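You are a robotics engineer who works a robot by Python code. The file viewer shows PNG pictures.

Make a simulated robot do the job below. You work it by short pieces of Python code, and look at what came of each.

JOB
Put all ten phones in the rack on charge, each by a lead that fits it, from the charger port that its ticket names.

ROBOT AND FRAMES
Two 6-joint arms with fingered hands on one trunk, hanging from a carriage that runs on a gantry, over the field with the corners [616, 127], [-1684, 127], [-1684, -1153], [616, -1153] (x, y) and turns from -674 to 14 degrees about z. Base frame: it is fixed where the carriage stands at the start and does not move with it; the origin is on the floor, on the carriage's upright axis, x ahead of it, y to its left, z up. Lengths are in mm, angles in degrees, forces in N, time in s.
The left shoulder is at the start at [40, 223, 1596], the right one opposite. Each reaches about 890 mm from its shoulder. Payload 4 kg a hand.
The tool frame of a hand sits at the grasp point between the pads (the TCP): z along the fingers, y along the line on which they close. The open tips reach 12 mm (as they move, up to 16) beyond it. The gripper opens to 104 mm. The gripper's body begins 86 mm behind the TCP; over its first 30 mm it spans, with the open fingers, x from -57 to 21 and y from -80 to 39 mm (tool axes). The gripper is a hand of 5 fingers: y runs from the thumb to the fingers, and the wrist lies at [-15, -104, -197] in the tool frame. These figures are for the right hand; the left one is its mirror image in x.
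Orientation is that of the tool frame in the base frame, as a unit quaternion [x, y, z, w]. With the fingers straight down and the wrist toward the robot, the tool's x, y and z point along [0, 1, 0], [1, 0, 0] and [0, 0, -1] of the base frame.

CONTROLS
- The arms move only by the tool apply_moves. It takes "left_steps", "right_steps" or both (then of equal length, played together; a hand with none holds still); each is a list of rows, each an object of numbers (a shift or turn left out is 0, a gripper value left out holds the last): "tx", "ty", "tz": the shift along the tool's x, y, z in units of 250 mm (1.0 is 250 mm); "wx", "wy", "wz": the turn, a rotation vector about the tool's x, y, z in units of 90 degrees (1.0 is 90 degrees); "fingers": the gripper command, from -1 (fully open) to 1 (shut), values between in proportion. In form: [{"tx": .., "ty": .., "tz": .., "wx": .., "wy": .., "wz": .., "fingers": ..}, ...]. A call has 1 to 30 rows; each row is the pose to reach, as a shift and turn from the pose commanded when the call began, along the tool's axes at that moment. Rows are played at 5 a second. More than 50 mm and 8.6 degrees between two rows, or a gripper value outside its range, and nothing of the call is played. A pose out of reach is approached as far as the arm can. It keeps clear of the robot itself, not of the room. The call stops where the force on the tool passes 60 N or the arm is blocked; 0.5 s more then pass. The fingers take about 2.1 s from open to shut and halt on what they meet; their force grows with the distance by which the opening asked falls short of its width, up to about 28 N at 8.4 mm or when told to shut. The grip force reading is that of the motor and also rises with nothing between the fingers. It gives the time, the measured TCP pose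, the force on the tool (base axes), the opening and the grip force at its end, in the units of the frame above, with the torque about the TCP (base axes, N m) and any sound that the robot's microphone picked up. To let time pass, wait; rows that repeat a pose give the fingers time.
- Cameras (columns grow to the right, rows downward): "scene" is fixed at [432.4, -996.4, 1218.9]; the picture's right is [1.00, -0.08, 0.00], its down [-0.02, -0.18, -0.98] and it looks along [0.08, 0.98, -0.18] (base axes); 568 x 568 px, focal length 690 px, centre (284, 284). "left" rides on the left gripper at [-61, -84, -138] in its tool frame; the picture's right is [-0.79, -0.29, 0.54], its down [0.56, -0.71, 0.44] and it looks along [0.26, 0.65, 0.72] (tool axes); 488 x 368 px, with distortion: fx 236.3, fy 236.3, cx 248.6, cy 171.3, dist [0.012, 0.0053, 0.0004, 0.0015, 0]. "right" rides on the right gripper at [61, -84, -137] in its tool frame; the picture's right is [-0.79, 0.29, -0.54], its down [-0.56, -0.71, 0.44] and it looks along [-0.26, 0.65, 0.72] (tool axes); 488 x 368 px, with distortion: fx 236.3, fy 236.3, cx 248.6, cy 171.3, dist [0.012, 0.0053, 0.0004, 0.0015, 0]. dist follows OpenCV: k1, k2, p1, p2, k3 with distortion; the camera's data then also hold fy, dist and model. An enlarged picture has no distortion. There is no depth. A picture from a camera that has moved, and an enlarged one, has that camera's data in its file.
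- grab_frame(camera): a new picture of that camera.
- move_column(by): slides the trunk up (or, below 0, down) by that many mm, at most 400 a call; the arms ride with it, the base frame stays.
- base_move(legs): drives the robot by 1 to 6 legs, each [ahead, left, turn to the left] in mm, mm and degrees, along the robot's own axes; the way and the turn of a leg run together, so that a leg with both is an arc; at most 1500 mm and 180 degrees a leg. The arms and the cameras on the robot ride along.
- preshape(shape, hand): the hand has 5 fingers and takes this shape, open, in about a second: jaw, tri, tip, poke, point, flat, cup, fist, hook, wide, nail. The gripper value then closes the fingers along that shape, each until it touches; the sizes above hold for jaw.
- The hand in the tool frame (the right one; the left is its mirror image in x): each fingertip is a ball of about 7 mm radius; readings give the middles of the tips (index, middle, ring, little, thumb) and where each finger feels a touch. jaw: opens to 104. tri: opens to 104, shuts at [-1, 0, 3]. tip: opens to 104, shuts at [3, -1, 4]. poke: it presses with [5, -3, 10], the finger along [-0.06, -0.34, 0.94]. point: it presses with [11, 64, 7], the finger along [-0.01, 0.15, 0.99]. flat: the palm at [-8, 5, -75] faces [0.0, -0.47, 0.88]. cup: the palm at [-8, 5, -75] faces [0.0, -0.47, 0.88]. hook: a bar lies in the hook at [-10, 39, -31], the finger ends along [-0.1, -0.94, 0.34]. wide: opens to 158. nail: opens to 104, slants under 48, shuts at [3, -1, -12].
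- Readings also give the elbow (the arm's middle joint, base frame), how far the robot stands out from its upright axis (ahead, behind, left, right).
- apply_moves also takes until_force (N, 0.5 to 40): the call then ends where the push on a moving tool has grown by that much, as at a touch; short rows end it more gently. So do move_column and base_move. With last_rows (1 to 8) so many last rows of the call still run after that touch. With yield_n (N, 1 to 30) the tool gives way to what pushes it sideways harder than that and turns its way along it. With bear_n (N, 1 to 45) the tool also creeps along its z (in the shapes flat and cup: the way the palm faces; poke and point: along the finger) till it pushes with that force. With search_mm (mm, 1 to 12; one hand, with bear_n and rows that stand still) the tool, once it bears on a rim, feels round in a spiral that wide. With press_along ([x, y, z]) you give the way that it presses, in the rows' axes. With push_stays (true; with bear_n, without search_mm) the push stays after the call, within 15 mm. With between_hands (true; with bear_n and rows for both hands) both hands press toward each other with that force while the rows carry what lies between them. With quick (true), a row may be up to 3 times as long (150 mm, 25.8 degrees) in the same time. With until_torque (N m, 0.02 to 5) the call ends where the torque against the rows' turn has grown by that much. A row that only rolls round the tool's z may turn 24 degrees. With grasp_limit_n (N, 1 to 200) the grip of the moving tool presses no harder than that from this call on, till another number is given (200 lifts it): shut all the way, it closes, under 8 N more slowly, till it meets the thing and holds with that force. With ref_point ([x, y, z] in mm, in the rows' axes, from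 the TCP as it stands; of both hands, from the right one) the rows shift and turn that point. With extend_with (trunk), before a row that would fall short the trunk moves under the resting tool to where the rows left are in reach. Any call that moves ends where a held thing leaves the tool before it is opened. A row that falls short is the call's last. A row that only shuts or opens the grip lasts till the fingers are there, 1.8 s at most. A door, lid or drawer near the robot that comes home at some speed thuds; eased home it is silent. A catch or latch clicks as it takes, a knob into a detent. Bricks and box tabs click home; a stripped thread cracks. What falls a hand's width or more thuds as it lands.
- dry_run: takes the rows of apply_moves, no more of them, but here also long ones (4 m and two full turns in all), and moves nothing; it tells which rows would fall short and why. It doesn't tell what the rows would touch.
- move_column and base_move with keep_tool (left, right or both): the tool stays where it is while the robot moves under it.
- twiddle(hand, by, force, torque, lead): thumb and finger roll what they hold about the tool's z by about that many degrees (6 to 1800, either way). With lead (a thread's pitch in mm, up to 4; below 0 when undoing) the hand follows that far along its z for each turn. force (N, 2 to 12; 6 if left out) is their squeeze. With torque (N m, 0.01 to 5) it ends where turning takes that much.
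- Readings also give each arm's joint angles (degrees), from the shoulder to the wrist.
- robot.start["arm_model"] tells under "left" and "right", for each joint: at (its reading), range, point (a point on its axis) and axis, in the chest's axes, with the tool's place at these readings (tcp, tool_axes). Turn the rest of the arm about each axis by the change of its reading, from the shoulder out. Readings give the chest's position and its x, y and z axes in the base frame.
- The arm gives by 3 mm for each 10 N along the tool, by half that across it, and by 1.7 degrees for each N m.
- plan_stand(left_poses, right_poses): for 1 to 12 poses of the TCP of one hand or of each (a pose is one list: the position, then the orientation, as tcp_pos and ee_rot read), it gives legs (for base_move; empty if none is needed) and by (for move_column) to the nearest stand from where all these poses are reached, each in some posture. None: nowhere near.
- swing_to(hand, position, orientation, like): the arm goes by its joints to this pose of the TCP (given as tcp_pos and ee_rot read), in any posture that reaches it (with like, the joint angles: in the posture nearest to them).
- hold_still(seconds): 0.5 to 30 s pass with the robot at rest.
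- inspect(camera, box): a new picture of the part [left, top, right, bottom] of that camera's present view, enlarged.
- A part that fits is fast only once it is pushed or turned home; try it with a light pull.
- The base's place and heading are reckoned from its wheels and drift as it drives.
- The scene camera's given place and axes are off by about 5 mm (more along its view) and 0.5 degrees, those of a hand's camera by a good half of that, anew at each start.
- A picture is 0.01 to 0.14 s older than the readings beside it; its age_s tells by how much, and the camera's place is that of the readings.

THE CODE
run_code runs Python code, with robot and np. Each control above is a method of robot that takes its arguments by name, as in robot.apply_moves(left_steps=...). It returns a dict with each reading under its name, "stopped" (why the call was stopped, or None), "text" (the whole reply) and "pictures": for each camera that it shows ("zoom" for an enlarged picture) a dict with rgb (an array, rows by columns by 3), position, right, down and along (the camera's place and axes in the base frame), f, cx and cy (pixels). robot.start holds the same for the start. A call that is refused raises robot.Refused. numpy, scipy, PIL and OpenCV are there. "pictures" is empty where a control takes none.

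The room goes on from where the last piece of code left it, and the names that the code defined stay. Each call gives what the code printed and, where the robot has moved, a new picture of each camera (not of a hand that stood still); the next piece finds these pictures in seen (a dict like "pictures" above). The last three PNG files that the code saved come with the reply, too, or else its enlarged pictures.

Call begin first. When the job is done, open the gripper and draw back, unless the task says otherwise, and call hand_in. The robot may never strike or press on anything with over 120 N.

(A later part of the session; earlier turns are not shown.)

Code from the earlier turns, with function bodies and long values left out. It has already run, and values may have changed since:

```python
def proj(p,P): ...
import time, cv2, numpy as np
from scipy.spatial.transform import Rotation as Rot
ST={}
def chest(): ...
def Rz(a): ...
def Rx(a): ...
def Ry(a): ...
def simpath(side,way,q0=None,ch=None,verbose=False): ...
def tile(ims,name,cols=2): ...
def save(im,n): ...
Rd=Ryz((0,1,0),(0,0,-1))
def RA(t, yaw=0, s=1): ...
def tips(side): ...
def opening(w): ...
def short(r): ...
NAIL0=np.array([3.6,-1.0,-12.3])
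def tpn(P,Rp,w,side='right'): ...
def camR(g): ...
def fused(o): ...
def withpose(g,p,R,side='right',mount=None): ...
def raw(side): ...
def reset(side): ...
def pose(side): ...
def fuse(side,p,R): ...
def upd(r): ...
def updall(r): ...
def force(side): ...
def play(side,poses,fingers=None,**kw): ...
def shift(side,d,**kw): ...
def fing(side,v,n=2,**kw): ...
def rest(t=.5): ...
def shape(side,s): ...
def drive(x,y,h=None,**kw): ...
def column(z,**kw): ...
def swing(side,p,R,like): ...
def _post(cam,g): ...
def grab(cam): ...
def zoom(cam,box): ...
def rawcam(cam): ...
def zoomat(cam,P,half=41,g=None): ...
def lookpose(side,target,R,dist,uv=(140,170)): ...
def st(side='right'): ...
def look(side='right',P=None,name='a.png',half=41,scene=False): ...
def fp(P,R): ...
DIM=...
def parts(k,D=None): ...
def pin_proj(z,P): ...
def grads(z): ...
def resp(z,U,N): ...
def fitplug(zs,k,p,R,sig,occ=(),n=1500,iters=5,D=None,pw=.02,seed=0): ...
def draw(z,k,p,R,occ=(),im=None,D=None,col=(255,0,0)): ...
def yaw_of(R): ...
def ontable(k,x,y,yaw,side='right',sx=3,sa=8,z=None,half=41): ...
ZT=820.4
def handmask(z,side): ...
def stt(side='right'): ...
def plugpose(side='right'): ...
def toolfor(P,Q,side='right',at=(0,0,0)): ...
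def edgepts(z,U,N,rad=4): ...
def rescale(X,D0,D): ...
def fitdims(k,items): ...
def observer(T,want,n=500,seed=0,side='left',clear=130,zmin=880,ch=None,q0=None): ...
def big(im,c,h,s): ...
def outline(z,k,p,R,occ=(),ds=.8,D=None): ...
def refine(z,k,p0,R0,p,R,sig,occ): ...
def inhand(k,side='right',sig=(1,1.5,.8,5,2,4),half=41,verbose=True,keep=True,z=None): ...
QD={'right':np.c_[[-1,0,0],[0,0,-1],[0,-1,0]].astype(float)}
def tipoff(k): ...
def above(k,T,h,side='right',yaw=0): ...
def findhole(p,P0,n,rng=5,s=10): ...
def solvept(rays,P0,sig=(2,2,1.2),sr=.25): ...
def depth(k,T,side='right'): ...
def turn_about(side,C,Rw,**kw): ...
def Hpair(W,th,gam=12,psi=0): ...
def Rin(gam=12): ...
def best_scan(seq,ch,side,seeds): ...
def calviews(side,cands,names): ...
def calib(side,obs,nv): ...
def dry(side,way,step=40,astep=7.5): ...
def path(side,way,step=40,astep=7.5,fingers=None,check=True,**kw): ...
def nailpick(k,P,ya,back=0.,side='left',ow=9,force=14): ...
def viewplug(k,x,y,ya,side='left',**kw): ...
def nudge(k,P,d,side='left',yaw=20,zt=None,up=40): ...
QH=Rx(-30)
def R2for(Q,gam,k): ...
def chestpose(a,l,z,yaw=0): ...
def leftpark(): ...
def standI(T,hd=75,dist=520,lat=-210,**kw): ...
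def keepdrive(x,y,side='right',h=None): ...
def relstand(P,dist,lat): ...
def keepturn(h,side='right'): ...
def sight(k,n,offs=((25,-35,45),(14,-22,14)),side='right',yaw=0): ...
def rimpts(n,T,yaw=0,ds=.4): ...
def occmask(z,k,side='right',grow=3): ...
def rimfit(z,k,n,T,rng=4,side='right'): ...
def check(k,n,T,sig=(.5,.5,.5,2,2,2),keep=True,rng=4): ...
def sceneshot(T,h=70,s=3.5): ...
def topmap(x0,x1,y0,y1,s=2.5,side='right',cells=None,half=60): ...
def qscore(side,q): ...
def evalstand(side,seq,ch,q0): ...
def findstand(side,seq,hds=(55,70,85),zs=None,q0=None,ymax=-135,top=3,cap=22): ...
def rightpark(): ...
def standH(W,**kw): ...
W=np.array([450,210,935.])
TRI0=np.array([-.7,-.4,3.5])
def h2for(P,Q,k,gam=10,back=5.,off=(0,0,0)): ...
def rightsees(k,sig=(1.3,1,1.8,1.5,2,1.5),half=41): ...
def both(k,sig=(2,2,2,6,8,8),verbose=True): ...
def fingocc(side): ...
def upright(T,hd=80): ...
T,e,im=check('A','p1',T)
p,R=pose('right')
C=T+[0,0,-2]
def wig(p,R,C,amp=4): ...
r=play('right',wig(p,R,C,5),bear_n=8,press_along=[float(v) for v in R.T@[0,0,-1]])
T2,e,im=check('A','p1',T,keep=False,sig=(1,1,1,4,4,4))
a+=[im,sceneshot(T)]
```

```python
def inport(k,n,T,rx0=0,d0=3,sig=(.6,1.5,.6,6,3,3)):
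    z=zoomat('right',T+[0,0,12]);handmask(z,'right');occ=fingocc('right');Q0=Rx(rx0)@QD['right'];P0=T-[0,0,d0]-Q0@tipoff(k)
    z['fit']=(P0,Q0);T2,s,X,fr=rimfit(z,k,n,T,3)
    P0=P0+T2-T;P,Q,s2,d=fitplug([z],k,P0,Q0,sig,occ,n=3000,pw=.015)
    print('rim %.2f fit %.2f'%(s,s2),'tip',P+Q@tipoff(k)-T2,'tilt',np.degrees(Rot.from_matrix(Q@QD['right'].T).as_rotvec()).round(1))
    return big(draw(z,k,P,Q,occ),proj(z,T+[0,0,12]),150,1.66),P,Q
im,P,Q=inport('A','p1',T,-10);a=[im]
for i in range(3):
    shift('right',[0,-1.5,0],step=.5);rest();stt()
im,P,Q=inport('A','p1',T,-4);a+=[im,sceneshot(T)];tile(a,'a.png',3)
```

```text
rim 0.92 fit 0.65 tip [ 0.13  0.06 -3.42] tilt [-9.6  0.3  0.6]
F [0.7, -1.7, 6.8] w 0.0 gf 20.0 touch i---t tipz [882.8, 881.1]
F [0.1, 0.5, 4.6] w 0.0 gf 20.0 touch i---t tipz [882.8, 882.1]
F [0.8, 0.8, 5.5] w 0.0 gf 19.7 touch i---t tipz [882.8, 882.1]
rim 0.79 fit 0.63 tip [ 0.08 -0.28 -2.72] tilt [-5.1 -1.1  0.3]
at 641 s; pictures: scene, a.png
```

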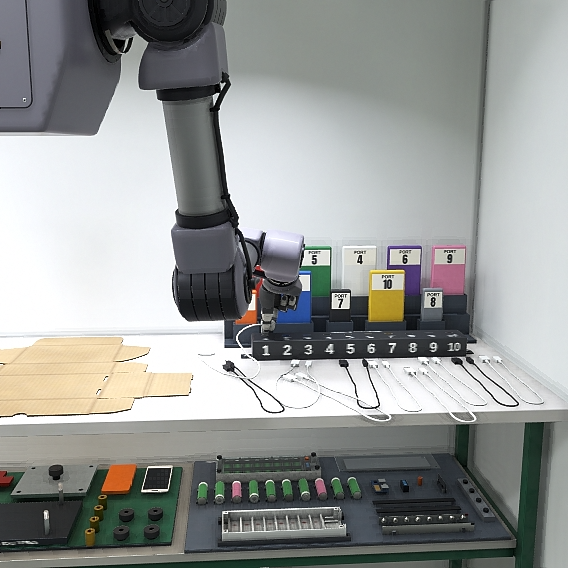

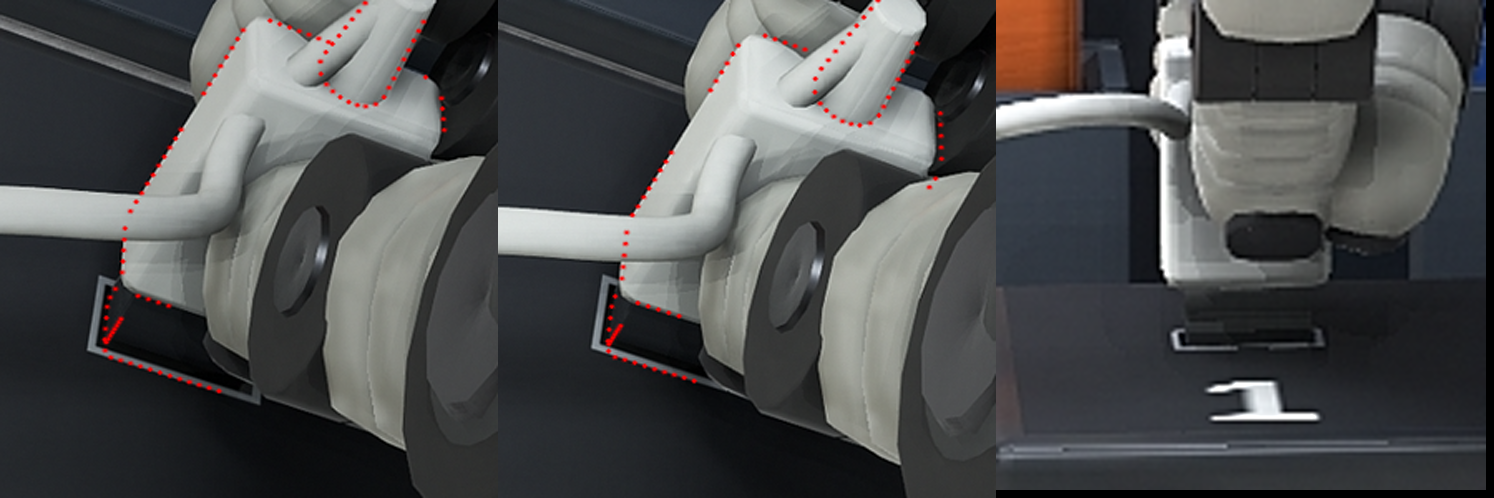

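```python
fing('right',1,n=2,grasp_limit_n=12);stt()
shift('right',[0,-2,0],step=.5);rest();stt()
im,P,Q=inport('A','p1',T,0,4);a=[im,sceneshot(T)]
for i in range(4):
    shift('right',[0,-.5,-1.2],step=.4);rest();stt()
    if force('right')[2]>11:break
im,P,Q=inport('A','p1',T,0,5);a+=[im,sceneshot(T)];tile(a,'a.png')
```

```text
F [-0.4, -1.2, 5.6] w 0.0 gf 12.4 touch im--t tipz [882.5, 882.1]
F [0.1, 0.6, 5.4] w 0.0 gf 11.7 touch im--t tipz [882.5, 882.1]
rim 0.49 fit 0.60 tip [ 0.3  -0.31 -2.81] tilt [-1.2 -1.3  0. ]
F [-0.7, 1.4, 7.3] w 0.0 gf 12.2 touch im--t tipz [881.3, 880.9]
F [-0.3, 0.3, 8.6] w 0.0 gf 12.4 touch i---t tipz [880.1, 879.7]
F [-0.3, 0.7, 9.3] w 0.0 gf 11.6 touch i---t tipz [878.9, 878.5]
F [-0.3, -1.5, 10.8] w 0.0 gf 11.4 touch i---t tipz [877.7, 877.3]
rim 0.20 fit 0.55 tip [ 0.74  0.58 -3.88] tilt [1.1 0.5 2.1]
at 650 s; pictures: scene, a.png
```

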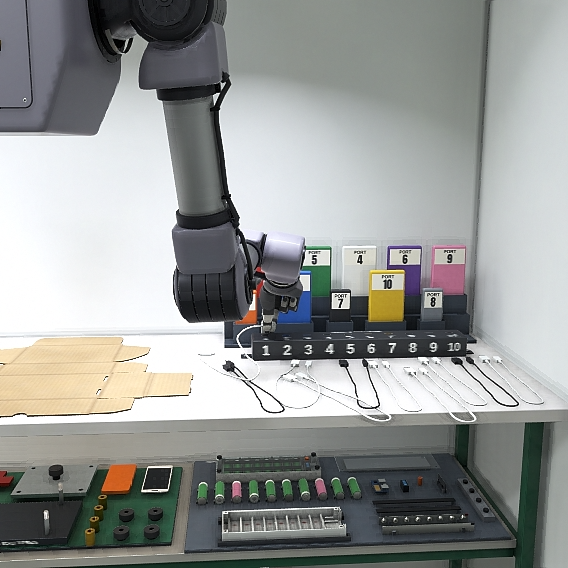

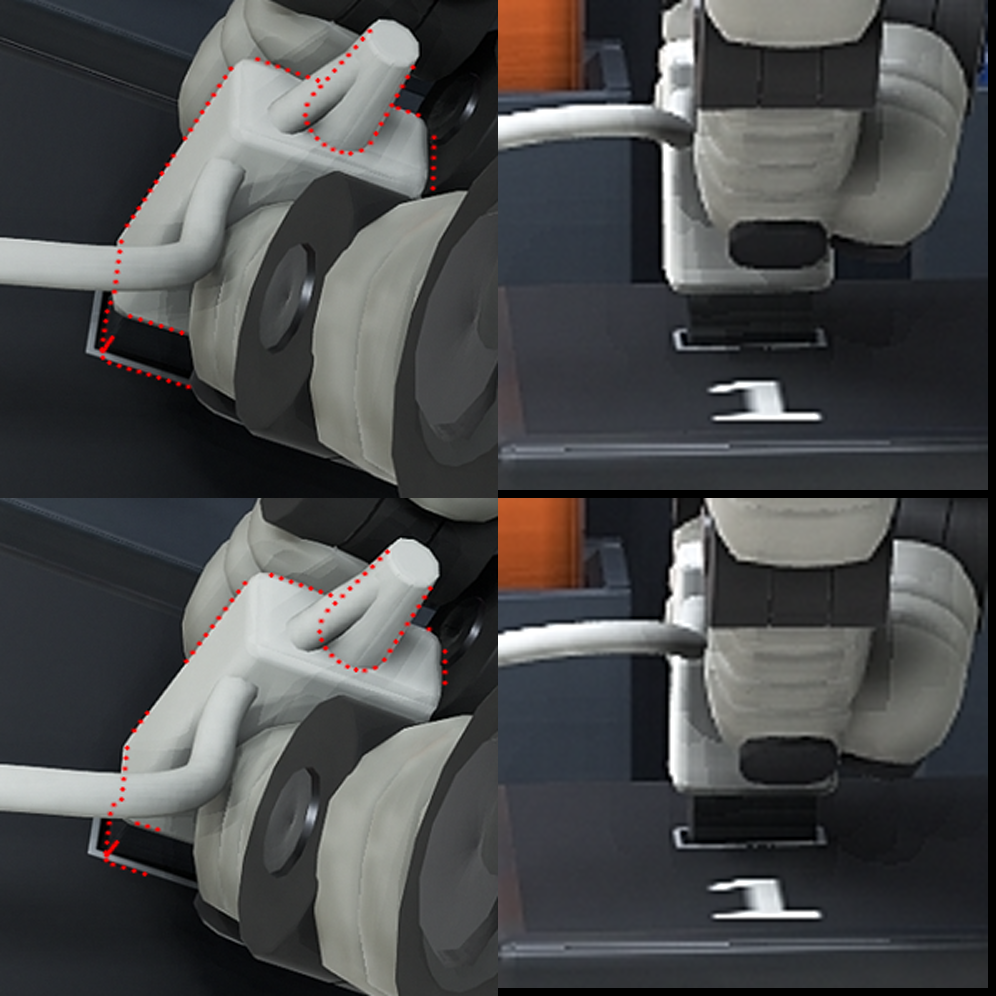

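```python
shift('right',[0,0,4],step=1);stt();fing('right',opening(20));shift('right',[6,0,45],step=8);rest()
z=zoomat('right',T+[0,0,15]);zs=zoomat('scene',T+[0,0,15],48)
Q0=QD['right'];P,Q,s,d=fitplug([z],'A',T-[0,0,4]-Q0@tipoff('A'),Q0,(1.5,1.5,1.5,6,3,4),fingocc('right'),n=3000);print(s,P+Q@tipoff('A')-T,np.degrees(Rot.from_matrix(Q@Q0.T).as_rotvec()))
tile([draw(z,'A',P,Q),big(zs['rgb'],proj(zs,T+[4,0,15]),100,2.5)],'a.png')
```

```text
F [-0.5, 1.9, 5.2] w 0.0 gf 11.7 touch i---t tipz [882.4, 881.3]
0.7338182603524805 [ 0.6  -0.9  -4.75] [ 0.12 -2.93 -1.4 ]
at 655 s; pictures: scene, right, a.png
```

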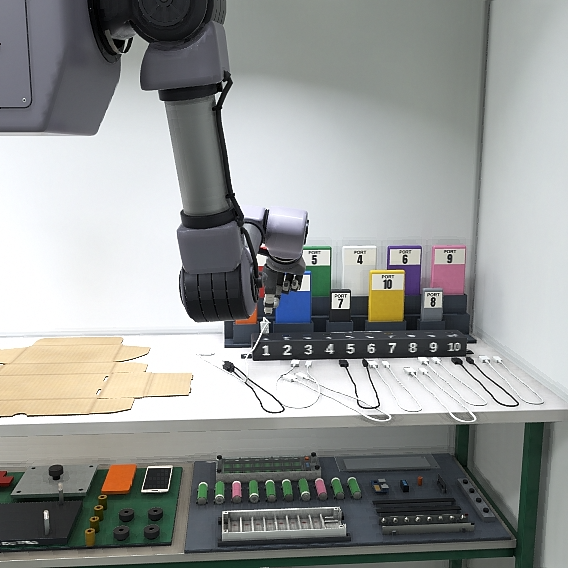

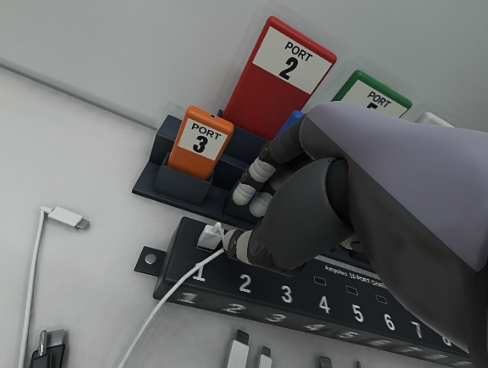

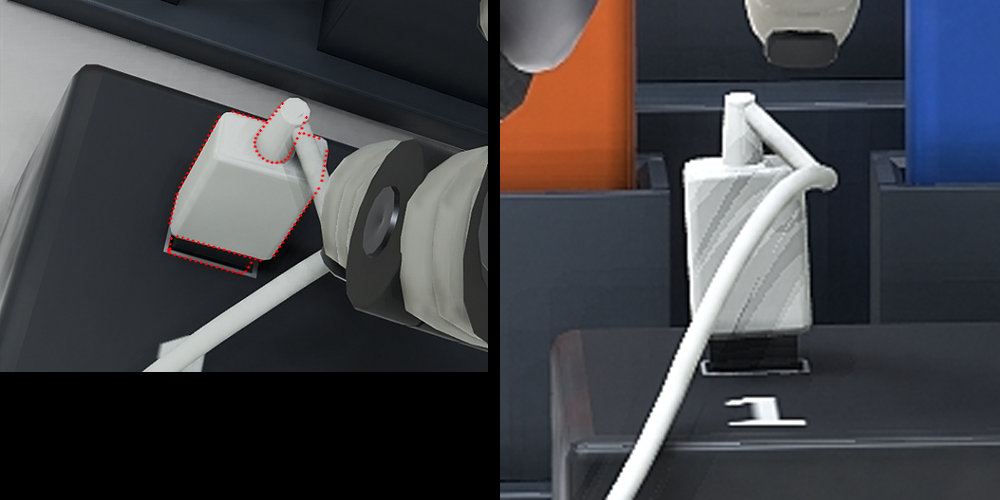

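```python
top=P+Q@[0,-DIM['A']['l']/2-9,0];print(top)
shift('right',[0,-60,15]);shape('right','point');fing('right',-1)
I=np.array([11.,63.3,.3]);Rp_=Rx(-4)@Rd;f=lambda X:(np.array(X,float)-Rp_@I,Rp_)
path('right',[f(top+[0,0,40]),f(top+[0,0,10])]);rest();a=[sceneshot(T+[0,0,15],100,1.8)]
r=path('right',[f(top+[0,0,-6])],step=.7,until_force=3);print(short(r));st();a.append(sceneshot(T+[0,0,15],100,1.8))
tile(a,'a.png')
```

```text
[500.48 350.74 898.3 ]
stopped in row 7 (right hand): the force on the tool changed
right tips [499.35 349.74 904.53] [494.35 320.96 934.62] F [0.1, 0.7, 1.4] w 0.1 gf 0.0 tool [11.7, 62.5, 0.7] [16.8, 31.7, -27.3] touch [[500.1, 350.5, 900.8], None, None, None, None]
at 662 s; pictures: scene, right, a.png
```

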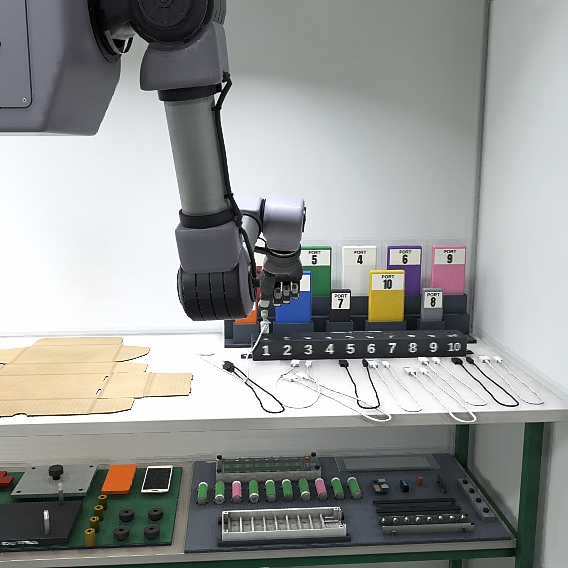

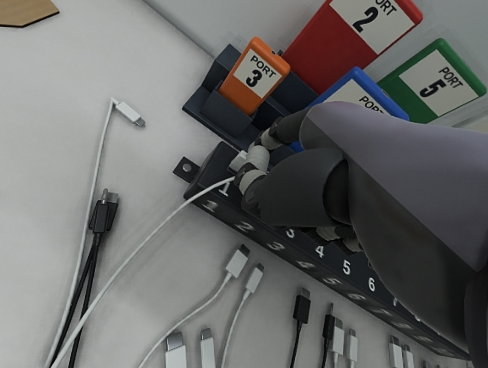

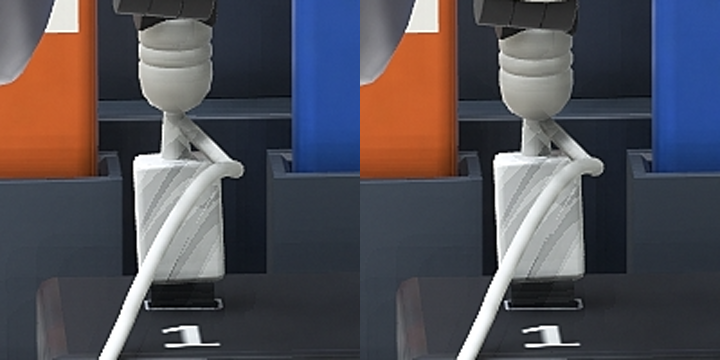

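```python
a=[]
for i in range(12):
    shift('right',[0.1,0,-1.2],step=.4);rest();print(force('right'),ST['right_fingertips'][0],ST.get('right_touch',[None])[0])
    if i%2:a.append(sceneshot(T+[0,0,15],100,1.5))
    if force('right')[2]>22 or np.abs(force('right')[:2]).max()>7:break
a.append(sceneshot(T+[0,0,15],100,1.5));tile(a,'a.png',4)
```

```text
[-0.6  0.2  4.1] [10.7, 62.7, 0.2] [11.2, 63.3, 4.7]
[0.  0.6 3.9] [10.5, 61.7, 0.0] [11.1, 61.9, 5.8]
[0.5 0.1 5.8] [11.8, 63.6, 0.4] [11.0, 63.9, 5.1]
[-1.4 -0.7  6.3] [10.8, 59.5, 0.1] [10.9, 59.9, 5.6]
[ 0.6 -0.1  6.6] [11.9, 64.0, -0.2] [10.8, 64.6, 4.4]
[-0.3 -0.5  7.5] [11.1, 63.1, 0.1] [11.1, 63.6, 3.6]
[-0.4 -0.4  9.2] [11.1, 63.1, 0.1] [10.9, 62.8, 3.4]
[-0.3  0.2  9.1] [11.0, 64.0, 0.2] [10.8, 62.9, 4.2]
[0.  0.2 9.8] [11.0, 64.0, 0.2] [10.3, 63.8, 3.6]
[ 0.1 -0.8 12. ] [11.0, 64.0, 0.2] [11.2, 62.4, 3.4]
   >> heard: snap
[-0.5  0.6 10.3] [11.0, 64.0, 0.2] [10.1, 62.9, 3.8]
[-0.4  0.7 11.7] [11.5, 61.6, 0.5] [10.9, 62.2, 3.3]
at 683 s; pictures: scene, right, a.png
```

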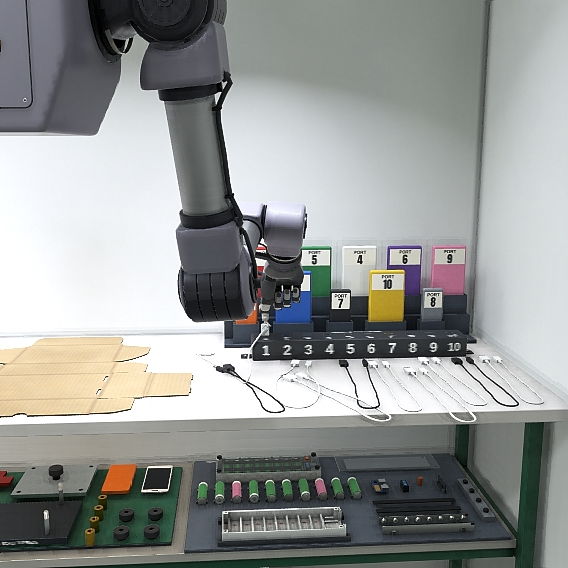

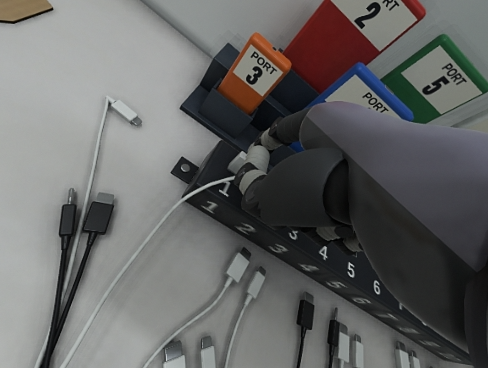

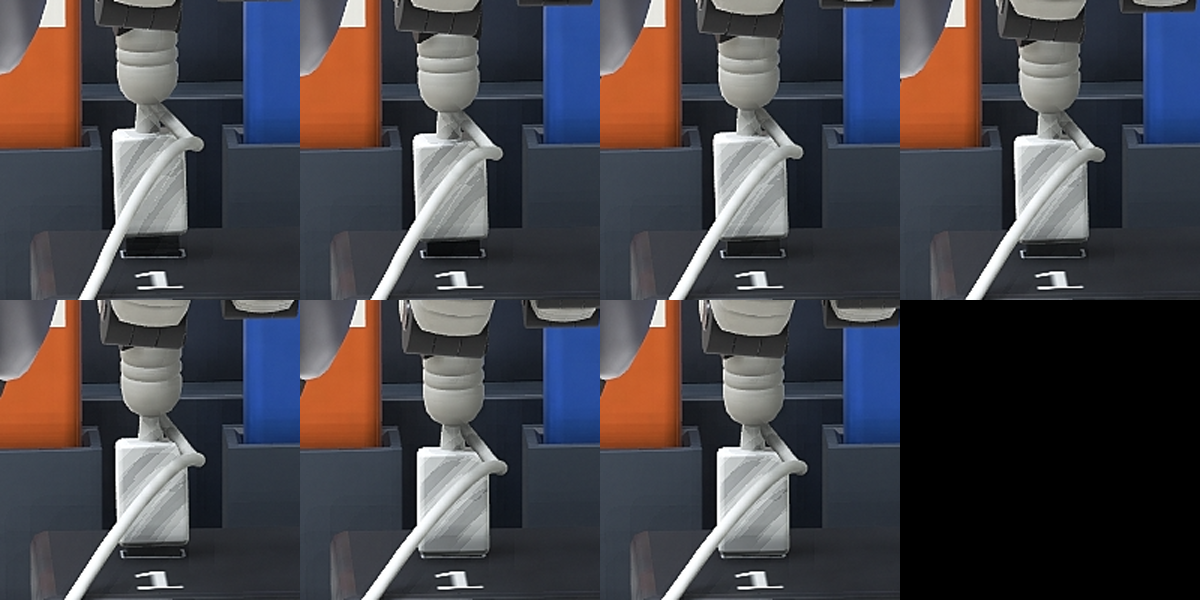

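```python
import inspect as _insp
shift('right',[0,0,50])
print(pose('right'))
print(force('right'))
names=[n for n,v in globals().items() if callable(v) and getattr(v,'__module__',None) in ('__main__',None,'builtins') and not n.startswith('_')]
print(len(names))
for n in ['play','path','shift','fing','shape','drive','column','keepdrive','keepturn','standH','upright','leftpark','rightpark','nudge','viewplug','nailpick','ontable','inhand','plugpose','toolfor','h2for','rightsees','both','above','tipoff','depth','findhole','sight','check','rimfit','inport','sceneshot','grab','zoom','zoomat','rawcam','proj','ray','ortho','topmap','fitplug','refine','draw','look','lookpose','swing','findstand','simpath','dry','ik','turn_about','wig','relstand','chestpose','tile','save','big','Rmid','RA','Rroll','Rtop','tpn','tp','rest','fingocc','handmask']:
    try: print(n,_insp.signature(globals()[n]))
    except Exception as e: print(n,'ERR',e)
```

```text
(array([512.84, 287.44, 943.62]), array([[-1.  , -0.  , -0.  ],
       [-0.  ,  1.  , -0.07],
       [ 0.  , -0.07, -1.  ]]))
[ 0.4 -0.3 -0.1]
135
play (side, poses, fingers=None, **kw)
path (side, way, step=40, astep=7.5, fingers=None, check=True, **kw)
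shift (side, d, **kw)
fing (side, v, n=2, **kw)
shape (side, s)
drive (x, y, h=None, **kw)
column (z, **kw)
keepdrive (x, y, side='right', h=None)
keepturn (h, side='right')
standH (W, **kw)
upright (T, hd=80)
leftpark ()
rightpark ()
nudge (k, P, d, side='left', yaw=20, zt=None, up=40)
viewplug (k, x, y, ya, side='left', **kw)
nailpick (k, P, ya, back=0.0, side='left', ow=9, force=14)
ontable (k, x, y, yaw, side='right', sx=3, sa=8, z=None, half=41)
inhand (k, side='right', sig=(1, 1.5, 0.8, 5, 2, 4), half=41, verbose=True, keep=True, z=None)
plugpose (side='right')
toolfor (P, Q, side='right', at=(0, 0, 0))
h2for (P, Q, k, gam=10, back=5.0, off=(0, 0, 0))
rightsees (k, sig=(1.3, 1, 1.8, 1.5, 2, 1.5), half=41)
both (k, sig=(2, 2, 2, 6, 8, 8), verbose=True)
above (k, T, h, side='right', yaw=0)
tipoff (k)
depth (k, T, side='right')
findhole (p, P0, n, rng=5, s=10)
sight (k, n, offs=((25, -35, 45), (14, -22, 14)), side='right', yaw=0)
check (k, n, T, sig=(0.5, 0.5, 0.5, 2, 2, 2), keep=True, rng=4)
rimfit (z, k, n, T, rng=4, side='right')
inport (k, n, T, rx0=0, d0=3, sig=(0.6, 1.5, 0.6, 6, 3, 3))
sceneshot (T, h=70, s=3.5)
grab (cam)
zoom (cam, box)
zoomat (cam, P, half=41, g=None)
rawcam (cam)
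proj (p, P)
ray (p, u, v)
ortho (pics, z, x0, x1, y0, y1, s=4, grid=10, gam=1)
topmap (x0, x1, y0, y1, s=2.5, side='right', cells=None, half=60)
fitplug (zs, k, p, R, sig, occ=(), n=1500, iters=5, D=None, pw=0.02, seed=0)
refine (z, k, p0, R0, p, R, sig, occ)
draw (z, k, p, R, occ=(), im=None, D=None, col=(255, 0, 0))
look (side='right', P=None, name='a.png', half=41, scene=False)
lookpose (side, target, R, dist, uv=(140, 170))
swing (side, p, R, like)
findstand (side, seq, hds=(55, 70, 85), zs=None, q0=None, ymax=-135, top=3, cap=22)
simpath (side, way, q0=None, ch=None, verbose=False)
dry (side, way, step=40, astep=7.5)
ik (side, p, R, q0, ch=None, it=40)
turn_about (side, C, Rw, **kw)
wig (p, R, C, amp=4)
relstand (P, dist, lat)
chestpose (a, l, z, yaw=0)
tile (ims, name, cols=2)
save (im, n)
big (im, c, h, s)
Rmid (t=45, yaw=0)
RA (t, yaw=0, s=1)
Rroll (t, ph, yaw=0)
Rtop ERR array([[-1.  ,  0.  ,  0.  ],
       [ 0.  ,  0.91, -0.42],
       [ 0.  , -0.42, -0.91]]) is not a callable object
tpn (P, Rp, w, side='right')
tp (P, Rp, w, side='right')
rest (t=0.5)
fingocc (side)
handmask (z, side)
at 684 s; pictures: scene, right
```

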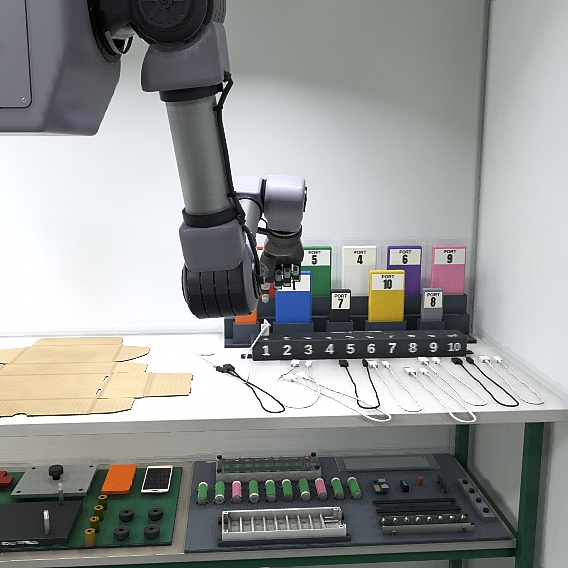

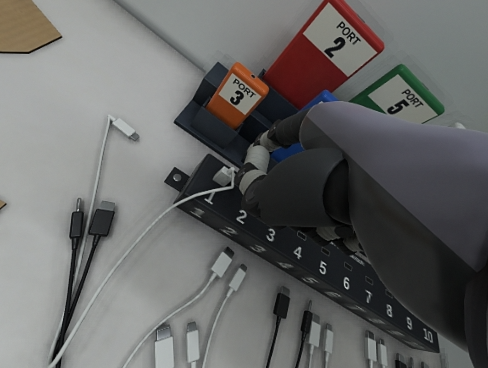

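```python
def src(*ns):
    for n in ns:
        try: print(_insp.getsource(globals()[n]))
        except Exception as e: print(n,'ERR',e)
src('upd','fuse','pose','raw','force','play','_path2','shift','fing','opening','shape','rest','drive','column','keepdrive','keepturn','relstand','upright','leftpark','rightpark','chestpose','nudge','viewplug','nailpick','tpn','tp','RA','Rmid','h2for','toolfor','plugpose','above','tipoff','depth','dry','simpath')
```

```text
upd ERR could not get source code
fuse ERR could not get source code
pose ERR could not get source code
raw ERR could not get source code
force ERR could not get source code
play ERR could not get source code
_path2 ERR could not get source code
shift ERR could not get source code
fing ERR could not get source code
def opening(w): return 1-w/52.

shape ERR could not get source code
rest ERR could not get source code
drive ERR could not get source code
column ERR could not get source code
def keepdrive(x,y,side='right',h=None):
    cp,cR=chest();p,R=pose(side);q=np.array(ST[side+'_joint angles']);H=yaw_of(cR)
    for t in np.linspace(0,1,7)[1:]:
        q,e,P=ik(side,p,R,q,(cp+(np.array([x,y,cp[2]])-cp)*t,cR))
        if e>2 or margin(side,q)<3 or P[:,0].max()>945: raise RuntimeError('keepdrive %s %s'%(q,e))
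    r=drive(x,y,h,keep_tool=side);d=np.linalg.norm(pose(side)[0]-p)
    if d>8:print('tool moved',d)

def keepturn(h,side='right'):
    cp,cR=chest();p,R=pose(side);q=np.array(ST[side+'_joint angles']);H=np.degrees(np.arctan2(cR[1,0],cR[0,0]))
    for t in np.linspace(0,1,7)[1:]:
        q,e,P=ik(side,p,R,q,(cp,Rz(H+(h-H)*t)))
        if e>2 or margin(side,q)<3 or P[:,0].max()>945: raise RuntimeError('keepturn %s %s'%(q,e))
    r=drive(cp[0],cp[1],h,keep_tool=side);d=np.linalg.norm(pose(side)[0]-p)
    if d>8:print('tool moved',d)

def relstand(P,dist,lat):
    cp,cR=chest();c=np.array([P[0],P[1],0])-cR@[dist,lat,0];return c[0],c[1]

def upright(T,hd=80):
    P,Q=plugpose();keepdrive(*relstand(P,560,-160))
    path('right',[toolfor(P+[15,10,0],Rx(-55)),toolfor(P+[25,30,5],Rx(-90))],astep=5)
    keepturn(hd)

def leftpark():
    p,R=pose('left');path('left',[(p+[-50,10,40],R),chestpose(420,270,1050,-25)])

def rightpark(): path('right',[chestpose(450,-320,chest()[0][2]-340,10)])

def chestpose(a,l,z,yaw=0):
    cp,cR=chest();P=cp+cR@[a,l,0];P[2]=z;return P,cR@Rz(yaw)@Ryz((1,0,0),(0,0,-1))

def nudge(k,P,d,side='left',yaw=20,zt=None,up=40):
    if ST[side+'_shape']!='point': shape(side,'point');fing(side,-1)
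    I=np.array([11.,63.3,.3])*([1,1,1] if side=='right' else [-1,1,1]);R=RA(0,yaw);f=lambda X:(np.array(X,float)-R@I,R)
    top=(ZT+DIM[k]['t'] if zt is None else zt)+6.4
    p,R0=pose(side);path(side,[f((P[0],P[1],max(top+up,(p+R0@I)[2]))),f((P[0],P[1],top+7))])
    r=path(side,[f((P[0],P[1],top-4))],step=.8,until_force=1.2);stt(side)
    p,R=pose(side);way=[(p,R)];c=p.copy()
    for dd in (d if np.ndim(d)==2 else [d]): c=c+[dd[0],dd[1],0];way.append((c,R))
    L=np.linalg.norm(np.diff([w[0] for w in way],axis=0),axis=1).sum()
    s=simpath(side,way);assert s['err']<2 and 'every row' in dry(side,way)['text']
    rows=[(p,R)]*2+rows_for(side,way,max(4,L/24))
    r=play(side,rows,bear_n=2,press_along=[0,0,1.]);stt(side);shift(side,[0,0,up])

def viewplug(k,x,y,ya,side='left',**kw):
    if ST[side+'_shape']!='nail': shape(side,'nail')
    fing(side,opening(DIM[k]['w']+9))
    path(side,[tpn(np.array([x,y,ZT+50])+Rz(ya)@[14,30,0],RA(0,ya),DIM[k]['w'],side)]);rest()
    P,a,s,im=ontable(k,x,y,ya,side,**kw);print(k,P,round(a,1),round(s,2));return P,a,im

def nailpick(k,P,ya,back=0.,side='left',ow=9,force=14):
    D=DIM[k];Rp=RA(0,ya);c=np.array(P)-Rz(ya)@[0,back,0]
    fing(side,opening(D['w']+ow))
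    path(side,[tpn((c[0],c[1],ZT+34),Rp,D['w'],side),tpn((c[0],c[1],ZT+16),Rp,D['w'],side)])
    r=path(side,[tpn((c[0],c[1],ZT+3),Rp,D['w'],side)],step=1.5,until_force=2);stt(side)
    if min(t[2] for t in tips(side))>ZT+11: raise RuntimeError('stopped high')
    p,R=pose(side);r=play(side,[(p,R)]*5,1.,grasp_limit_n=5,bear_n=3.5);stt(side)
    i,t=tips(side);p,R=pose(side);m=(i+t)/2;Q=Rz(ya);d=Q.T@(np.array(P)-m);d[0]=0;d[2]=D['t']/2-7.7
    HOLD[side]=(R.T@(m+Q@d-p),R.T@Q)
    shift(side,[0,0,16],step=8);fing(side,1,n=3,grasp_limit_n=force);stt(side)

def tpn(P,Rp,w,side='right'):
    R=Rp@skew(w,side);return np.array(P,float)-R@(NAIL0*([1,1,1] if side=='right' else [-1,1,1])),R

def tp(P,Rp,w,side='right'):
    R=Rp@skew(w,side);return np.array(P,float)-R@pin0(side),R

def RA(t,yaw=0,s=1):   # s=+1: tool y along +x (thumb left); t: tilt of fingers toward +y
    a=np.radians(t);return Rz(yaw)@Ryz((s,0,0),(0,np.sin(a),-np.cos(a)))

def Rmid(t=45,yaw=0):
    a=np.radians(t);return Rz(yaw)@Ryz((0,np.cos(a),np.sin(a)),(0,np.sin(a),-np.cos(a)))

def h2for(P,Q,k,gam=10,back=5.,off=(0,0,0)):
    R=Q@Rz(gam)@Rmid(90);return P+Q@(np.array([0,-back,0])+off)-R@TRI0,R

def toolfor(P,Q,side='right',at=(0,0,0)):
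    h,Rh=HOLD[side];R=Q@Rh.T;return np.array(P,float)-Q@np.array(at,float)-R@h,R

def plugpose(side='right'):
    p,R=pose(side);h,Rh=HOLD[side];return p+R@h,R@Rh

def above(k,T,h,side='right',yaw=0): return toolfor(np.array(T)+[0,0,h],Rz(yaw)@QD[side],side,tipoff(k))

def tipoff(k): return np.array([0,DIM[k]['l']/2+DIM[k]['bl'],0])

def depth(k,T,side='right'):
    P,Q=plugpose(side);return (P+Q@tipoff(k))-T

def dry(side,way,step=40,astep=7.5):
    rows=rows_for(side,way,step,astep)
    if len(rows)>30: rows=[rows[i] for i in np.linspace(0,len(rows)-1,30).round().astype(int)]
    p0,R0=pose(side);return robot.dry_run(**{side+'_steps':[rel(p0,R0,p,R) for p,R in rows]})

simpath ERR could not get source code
at 684 s; pictures: none, as the robot has not moved
```

```python
print(chest()[0],ST['right_joint angles'],ST['left_joint angles'])
im=topmap(340,700,60,420,2.5,'right',cells=[(390,350),(440,270),(570,280),(550,200),(480,150)])
save(im,'a.png')
z=zoomat('scene',np.array([520,300,860]),90);save(z['rgb'],'b.png')
```

```text
[ 148.7 -159.4 1390.1] [8.0, 5.6, 0.0, 106.1, 10.9, -81.4, -7.9] [-0.3, 19.9, 0.0, 135.1, 31.0, -94.4, -4.7]
at 684 s; pictures: a.png, b.png
```

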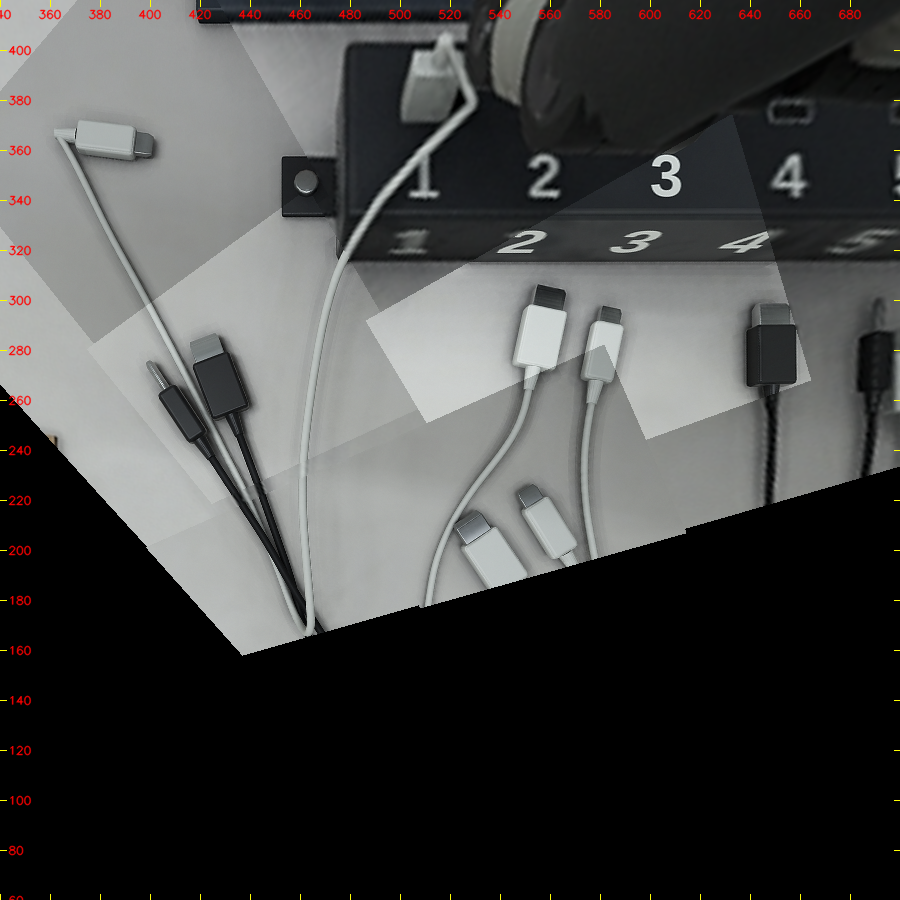

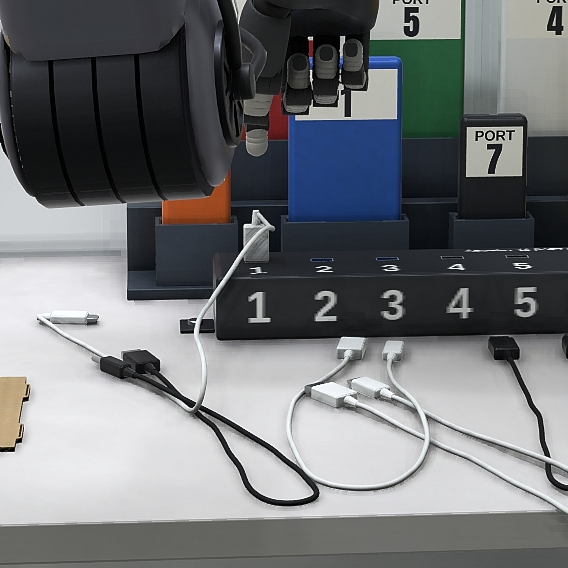

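```python
print(ST['left_shape'],ST['left_fingertips'],NAIL0,TRI0,DIM)
p,R=tpn((556,291,ZT+7),RA(0,-12),16,'left');print(p,R)
print((np.array(ST['left_fingertips'])@R.T+p-[0,0,ZT]).round(1))
print([k for k in ST.keys()])
print(QH,QD,W)
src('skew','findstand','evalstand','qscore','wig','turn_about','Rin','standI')
```

```text
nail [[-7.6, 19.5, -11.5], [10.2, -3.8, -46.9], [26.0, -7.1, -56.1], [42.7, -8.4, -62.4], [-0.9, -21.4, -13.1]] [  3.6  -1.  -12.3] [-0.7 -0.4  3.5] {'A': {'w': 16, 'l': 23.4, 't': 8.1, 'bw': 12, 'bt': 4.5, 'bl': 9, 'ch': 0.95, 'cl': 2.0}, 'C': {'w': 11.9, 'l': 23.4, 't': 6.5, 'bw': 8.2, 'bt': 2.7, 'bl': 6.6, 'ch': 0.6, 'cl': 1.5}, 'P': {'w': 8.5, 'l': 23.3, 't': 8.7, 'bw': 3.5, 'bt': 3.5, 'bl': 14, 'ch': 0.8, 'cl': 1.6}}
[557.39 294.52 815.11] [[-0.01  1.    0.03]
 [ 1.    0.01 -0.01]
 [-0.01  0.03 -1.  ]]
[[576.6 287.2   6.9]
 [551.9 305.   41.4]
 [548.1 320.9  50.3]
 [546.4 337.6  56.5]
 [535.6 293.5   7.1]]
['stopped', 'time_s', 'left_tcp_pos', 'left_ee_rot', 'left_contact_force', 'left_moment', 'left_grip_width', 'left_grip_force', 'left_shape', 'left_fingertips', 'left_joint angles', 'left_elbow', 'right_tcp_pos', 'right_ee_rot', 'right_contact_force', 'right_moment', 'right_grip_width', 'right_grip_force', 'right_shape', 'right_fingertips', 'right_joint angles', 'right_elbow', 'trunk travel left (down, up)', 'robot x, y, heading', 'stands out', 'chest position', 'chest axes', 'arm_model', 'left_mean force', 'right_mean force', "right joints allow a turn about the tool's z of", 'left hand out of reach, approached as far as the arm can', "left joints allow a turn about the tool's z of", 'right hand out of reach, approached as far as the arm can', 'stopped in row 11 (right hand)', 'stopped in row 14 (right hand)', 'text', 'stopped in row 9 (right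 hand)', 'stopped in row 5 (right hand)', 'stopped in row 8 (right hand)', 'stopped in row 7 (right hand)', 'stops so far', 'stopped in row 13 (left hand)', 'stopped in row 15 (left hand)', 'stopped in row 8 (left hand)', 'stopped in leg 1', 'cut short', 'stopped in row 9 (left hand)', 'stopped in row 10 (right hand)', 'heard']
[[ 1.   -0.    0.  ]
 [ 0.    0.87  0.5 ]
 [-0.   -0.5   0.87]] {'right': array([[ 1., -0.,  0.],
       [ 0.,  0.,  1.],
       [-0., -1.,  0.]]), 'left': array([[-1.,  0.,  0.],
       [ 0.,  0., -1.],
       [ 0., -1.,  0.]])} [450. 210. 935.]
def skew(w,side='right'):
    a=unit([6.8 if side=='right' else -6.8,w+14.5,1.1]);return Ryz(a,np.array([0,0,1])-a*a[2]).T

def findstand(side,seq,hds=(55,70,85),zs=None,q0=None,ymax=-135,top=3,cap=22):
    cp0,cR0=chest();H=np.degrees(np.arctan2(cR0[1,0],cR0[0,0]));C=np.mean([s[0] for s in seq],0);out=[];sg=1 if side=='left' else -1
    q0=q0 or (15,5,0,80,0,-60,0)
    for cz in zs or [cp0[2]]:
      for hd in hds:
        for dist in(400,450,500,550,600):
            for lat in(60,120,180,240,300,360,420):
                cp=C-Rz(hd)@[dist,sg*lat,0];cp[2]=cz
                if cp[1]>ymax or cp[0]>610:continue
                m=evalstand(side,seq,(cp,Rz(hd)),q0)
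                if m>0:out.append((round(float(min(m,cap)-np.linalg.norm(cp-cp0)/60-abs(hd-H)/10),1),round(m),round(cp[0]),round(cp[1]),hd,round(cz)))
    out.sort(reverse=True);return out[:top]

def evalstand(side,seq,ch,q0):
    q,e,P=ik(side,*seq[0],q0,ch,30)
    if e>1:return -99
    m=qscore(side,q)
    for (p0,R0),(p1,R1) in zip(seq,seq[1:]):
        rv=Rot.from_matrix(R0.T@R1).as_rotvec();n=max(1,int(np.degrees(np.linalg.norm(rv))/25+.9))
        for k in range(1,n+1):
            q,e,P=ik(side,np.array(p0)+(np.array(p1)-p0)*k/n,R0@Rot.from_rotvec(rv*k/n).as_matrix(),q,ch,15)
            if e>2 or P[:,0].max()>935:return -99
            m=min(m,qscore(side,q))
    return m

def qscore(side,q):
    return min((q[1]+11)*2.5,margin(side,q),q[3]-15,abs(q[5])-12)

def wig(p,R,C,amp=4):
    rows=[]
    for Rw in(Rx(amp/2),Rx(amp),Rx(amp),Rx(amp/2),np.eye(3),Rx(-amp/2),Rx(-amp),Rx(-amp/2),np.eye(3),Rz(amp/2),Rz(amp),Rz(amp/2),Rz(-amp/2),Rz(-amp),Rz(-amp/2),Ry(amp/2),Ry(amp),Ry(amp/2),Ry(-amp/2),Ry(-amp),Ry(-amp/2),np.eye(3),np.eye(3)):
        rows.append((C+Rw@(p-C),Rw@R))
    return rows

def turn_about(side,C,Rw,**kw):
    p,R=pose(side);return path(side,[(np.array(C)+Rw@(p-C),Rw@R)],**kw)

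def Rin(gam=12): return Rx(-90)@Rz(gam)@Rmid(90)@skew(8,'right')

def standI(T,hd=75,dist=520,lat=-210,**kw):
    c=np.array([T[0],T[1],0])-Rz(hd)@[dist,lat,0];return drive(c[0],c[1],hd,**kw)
at 684 s; pictures: none, as the robot has not moved
```

```python
shift('right',[0,-80,60])
rightpark()
W=np.array([500,205,935.])
standH(W);print(chest()[0])
nudge('A',(556,283),(-34,-30))
pA,ya,im=viewplug('A',522,253,-12,sx=6,sa=15)
save(im,'a.png')
```

```text
[ 193.  -277.8 1389. ]
Traceback (most recent call last):
  File "code112", line 5, in <module>
    nudge('A',(556,283),(-34,-30))
    ~~~~~^^^^^^^^^^^^^^^^^^^^^^^^^
  File "code63", line 5, in nudge
    p,R0=pose(side);path(side,[f((P[0],P[1],max(top+up,(p+R0@I)[2]))),f((P[0],P[1],top+7))])
                    ~~~~^^^^^^^^^^^^^^^^^^^^^^^^^^^^^^^^^^^^^^^^^^^^^^^^^^^^^^^^^^^^^^^^^^^^
  File "code61", line 6, in path
    if 'every row is in reach' not in r['text']: raise RuntimeError('dry: '+r['text'].split('\n')[0][:200])
                                                 ^^^^^^^^^^^^^^^^^^^^^^^^^^^^^^^^^^^^^^^^^^^^^^^^^^^^^^^^^^
RuntimeError: dry: left hand would fall short: row 5, 6, 7, 8, 9, 10, 11, 12, 13, 14 (row 5: the arm would meet the robot's body; short by 26.0 mm and 1.0 degrees; another posture of the arm reaches the last pose; with
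at 691 s; pictures: scene, right, left
```

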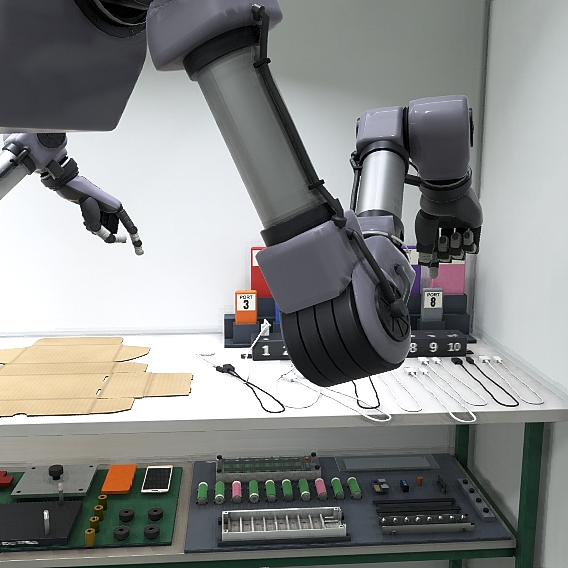

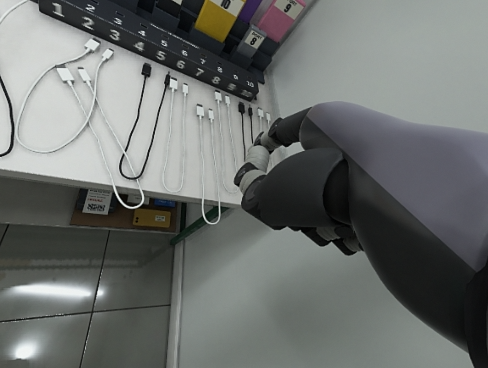

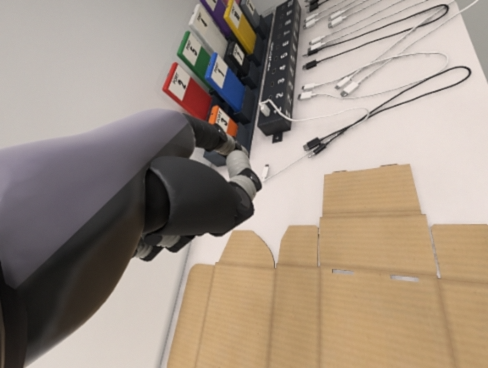

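```python
print(pose('left'),ST['left_joint angles'],chest())
I=np.array([-11.,63.3,.3])
for yaw in(20,0,-15):
    R=RA(0,yaw);f=lambda X:(np.array(X,float)-R@I,R)
    way=[f((556,283,1050)),f((556,283,840))]
    s=simpath('left',way);print(yaw,{k:(np.round(v,0) if not isinstance(v,(str,list,dict)) else v) for k,v in s.items() if k not in('rows','Q')})
    print(dry('left',way)['text'][:330])
```

```text
(array([ 210.8,  224.2, 1048.6]), array([[-0.5 ,  0.87,  0.  ],
       [ 0.87,  0.5 , -0.  ],
       [-0.  ,  0.  , -1.  ]])) [-0.4, 19.9, 0.0, 135.0, 30.9, -94.4, -4.7] (array([ 193. , -277.8, 1389. ]), array([[ 0.57, -0.82,  0.  ],
       [ 0.82,  0.57,  0.  ],
       [ 0.  ,  0.  ,  1.  ]]))
20 {'q': array([ 31., -15.,   0.,  52.,   7., -52., -34.]), 'margin': np.int64(3), 'err': np.float64(0.0), 'jump': np.int64(11), 'maxx': np.int64(421), 'maxy': np.int64(261), 'minz': np.int64(994)}
left hand would fall short: row 5, 6, 7, 8, 9, 10, 11, 12, 13, 14 (row 5: the arm would meet the robot's body; short by 26.0 mm and 1.0 degrees; another posture of the arm reaches the last pose; with extend_with the robot looks for a place from which the rows are in reach)
left fingertips at the last pose, as now bent (base fram
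0 {'q': array([ 46.,  -9.,   0.,  30.,  26., -54., -61.]), 'margin': np.int64(10), 'err': np.float64(0.0), 'jump': np.int64(15), 'maxx': np.int64(421), 'maxy': np.int64(309), 'minz': np.int64(994)}
every row is in reach
left fingertips at the last pose, as now bent (base frame): [[555.0, 283.0, 840.0], [485.0, 304.0, 897.0], [482.0, 320.0, 902.0], [481.0, 336.0, 907.0], [523.0, 276.0, 867.0]]
-15 {'q': array([ 47.,  -7.,   0.,  31.,  29., -64., -73.]), 'margin': np.int64(12), 'err': np.float64(75.0), 'jump': np.int64(15), 'maxx': np.int64(437), 'maxy': np.int64(358), 'minz': np.int64(1009)}
left hand would fall short: row 13, 14 (row 13: the arm is stretched; short by 21.0 mm and 0.0 degrees; the last pose is in reach with the trunk moved by -200.0 mm; with extend_with the robot looks for a place from which the rows are in reach)
left fingertips at the last pose, as now bent (base frame): [[554.0, 283.0, 840.0], [4
at 691 s; pictures: scene
```

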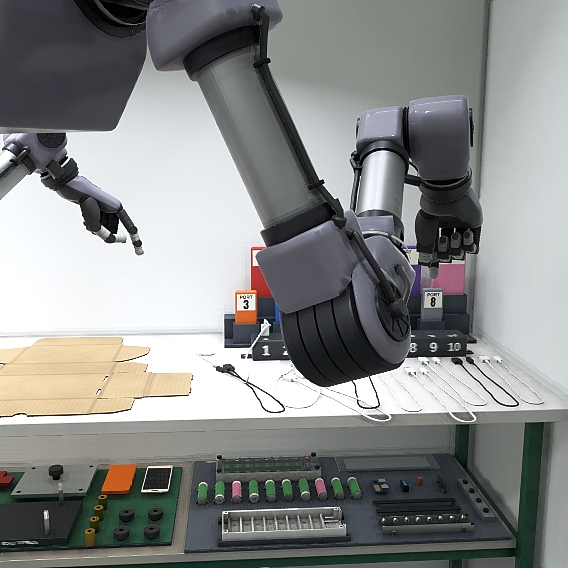

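```python
def bestyaw(P,side='left',yaws=(20,10,30,0,40,-10)):
    I=np.array([11.,63.3,.3])*([1,1,1] if side=='right' else [-1,1,1]);out=[]
    for yaw in yaws:
        R=RA(0,yaw) if side=='left' else RA(0,yaw);f=lambda X:(np.array(X,float)-R@I,R)
        p,R0=pose(side);way=[f((P[0],P[1],max(875,(p+R0@I)[2]))),f((P[0],P[1],830))]
        s=simpath(side,way)
        if s['err']<2 and s['maxx']<945 and 'every row is' in dry(side,way)['text']: out.append((qscore(side,s['q']),yaw))
    print(out);return max(out)[1]
W=np.array([560,200,935.])
standH(W);print(chest()[0])
yw=bestyaw((556,283))
nudge('A',(556,283),(-34,-30),yaw=yw)
pA,ya,im=viewplug('A',522,253,-12,sx=6,sa=15)
save(im,'a.png')
```

```text
[ 251.3 -279.5 1389.4]
[(np.float64(10.0), 10), (np.float64(15.0), 0), (np.float64(17.0), -10)]
F [0.7, -1.6, 3.0] w 0.0 gf 0.1 touch ---l- tipz [845.4, 872.7]
F [0.4, -0.3, -0.6] w 0.0 gf 0.0 touch None tipz [835.9, 863.0]
A [537.56 252.22 824.45] -13.2 0.14
at 706 s; pictures: scene, right, left, a.png
```

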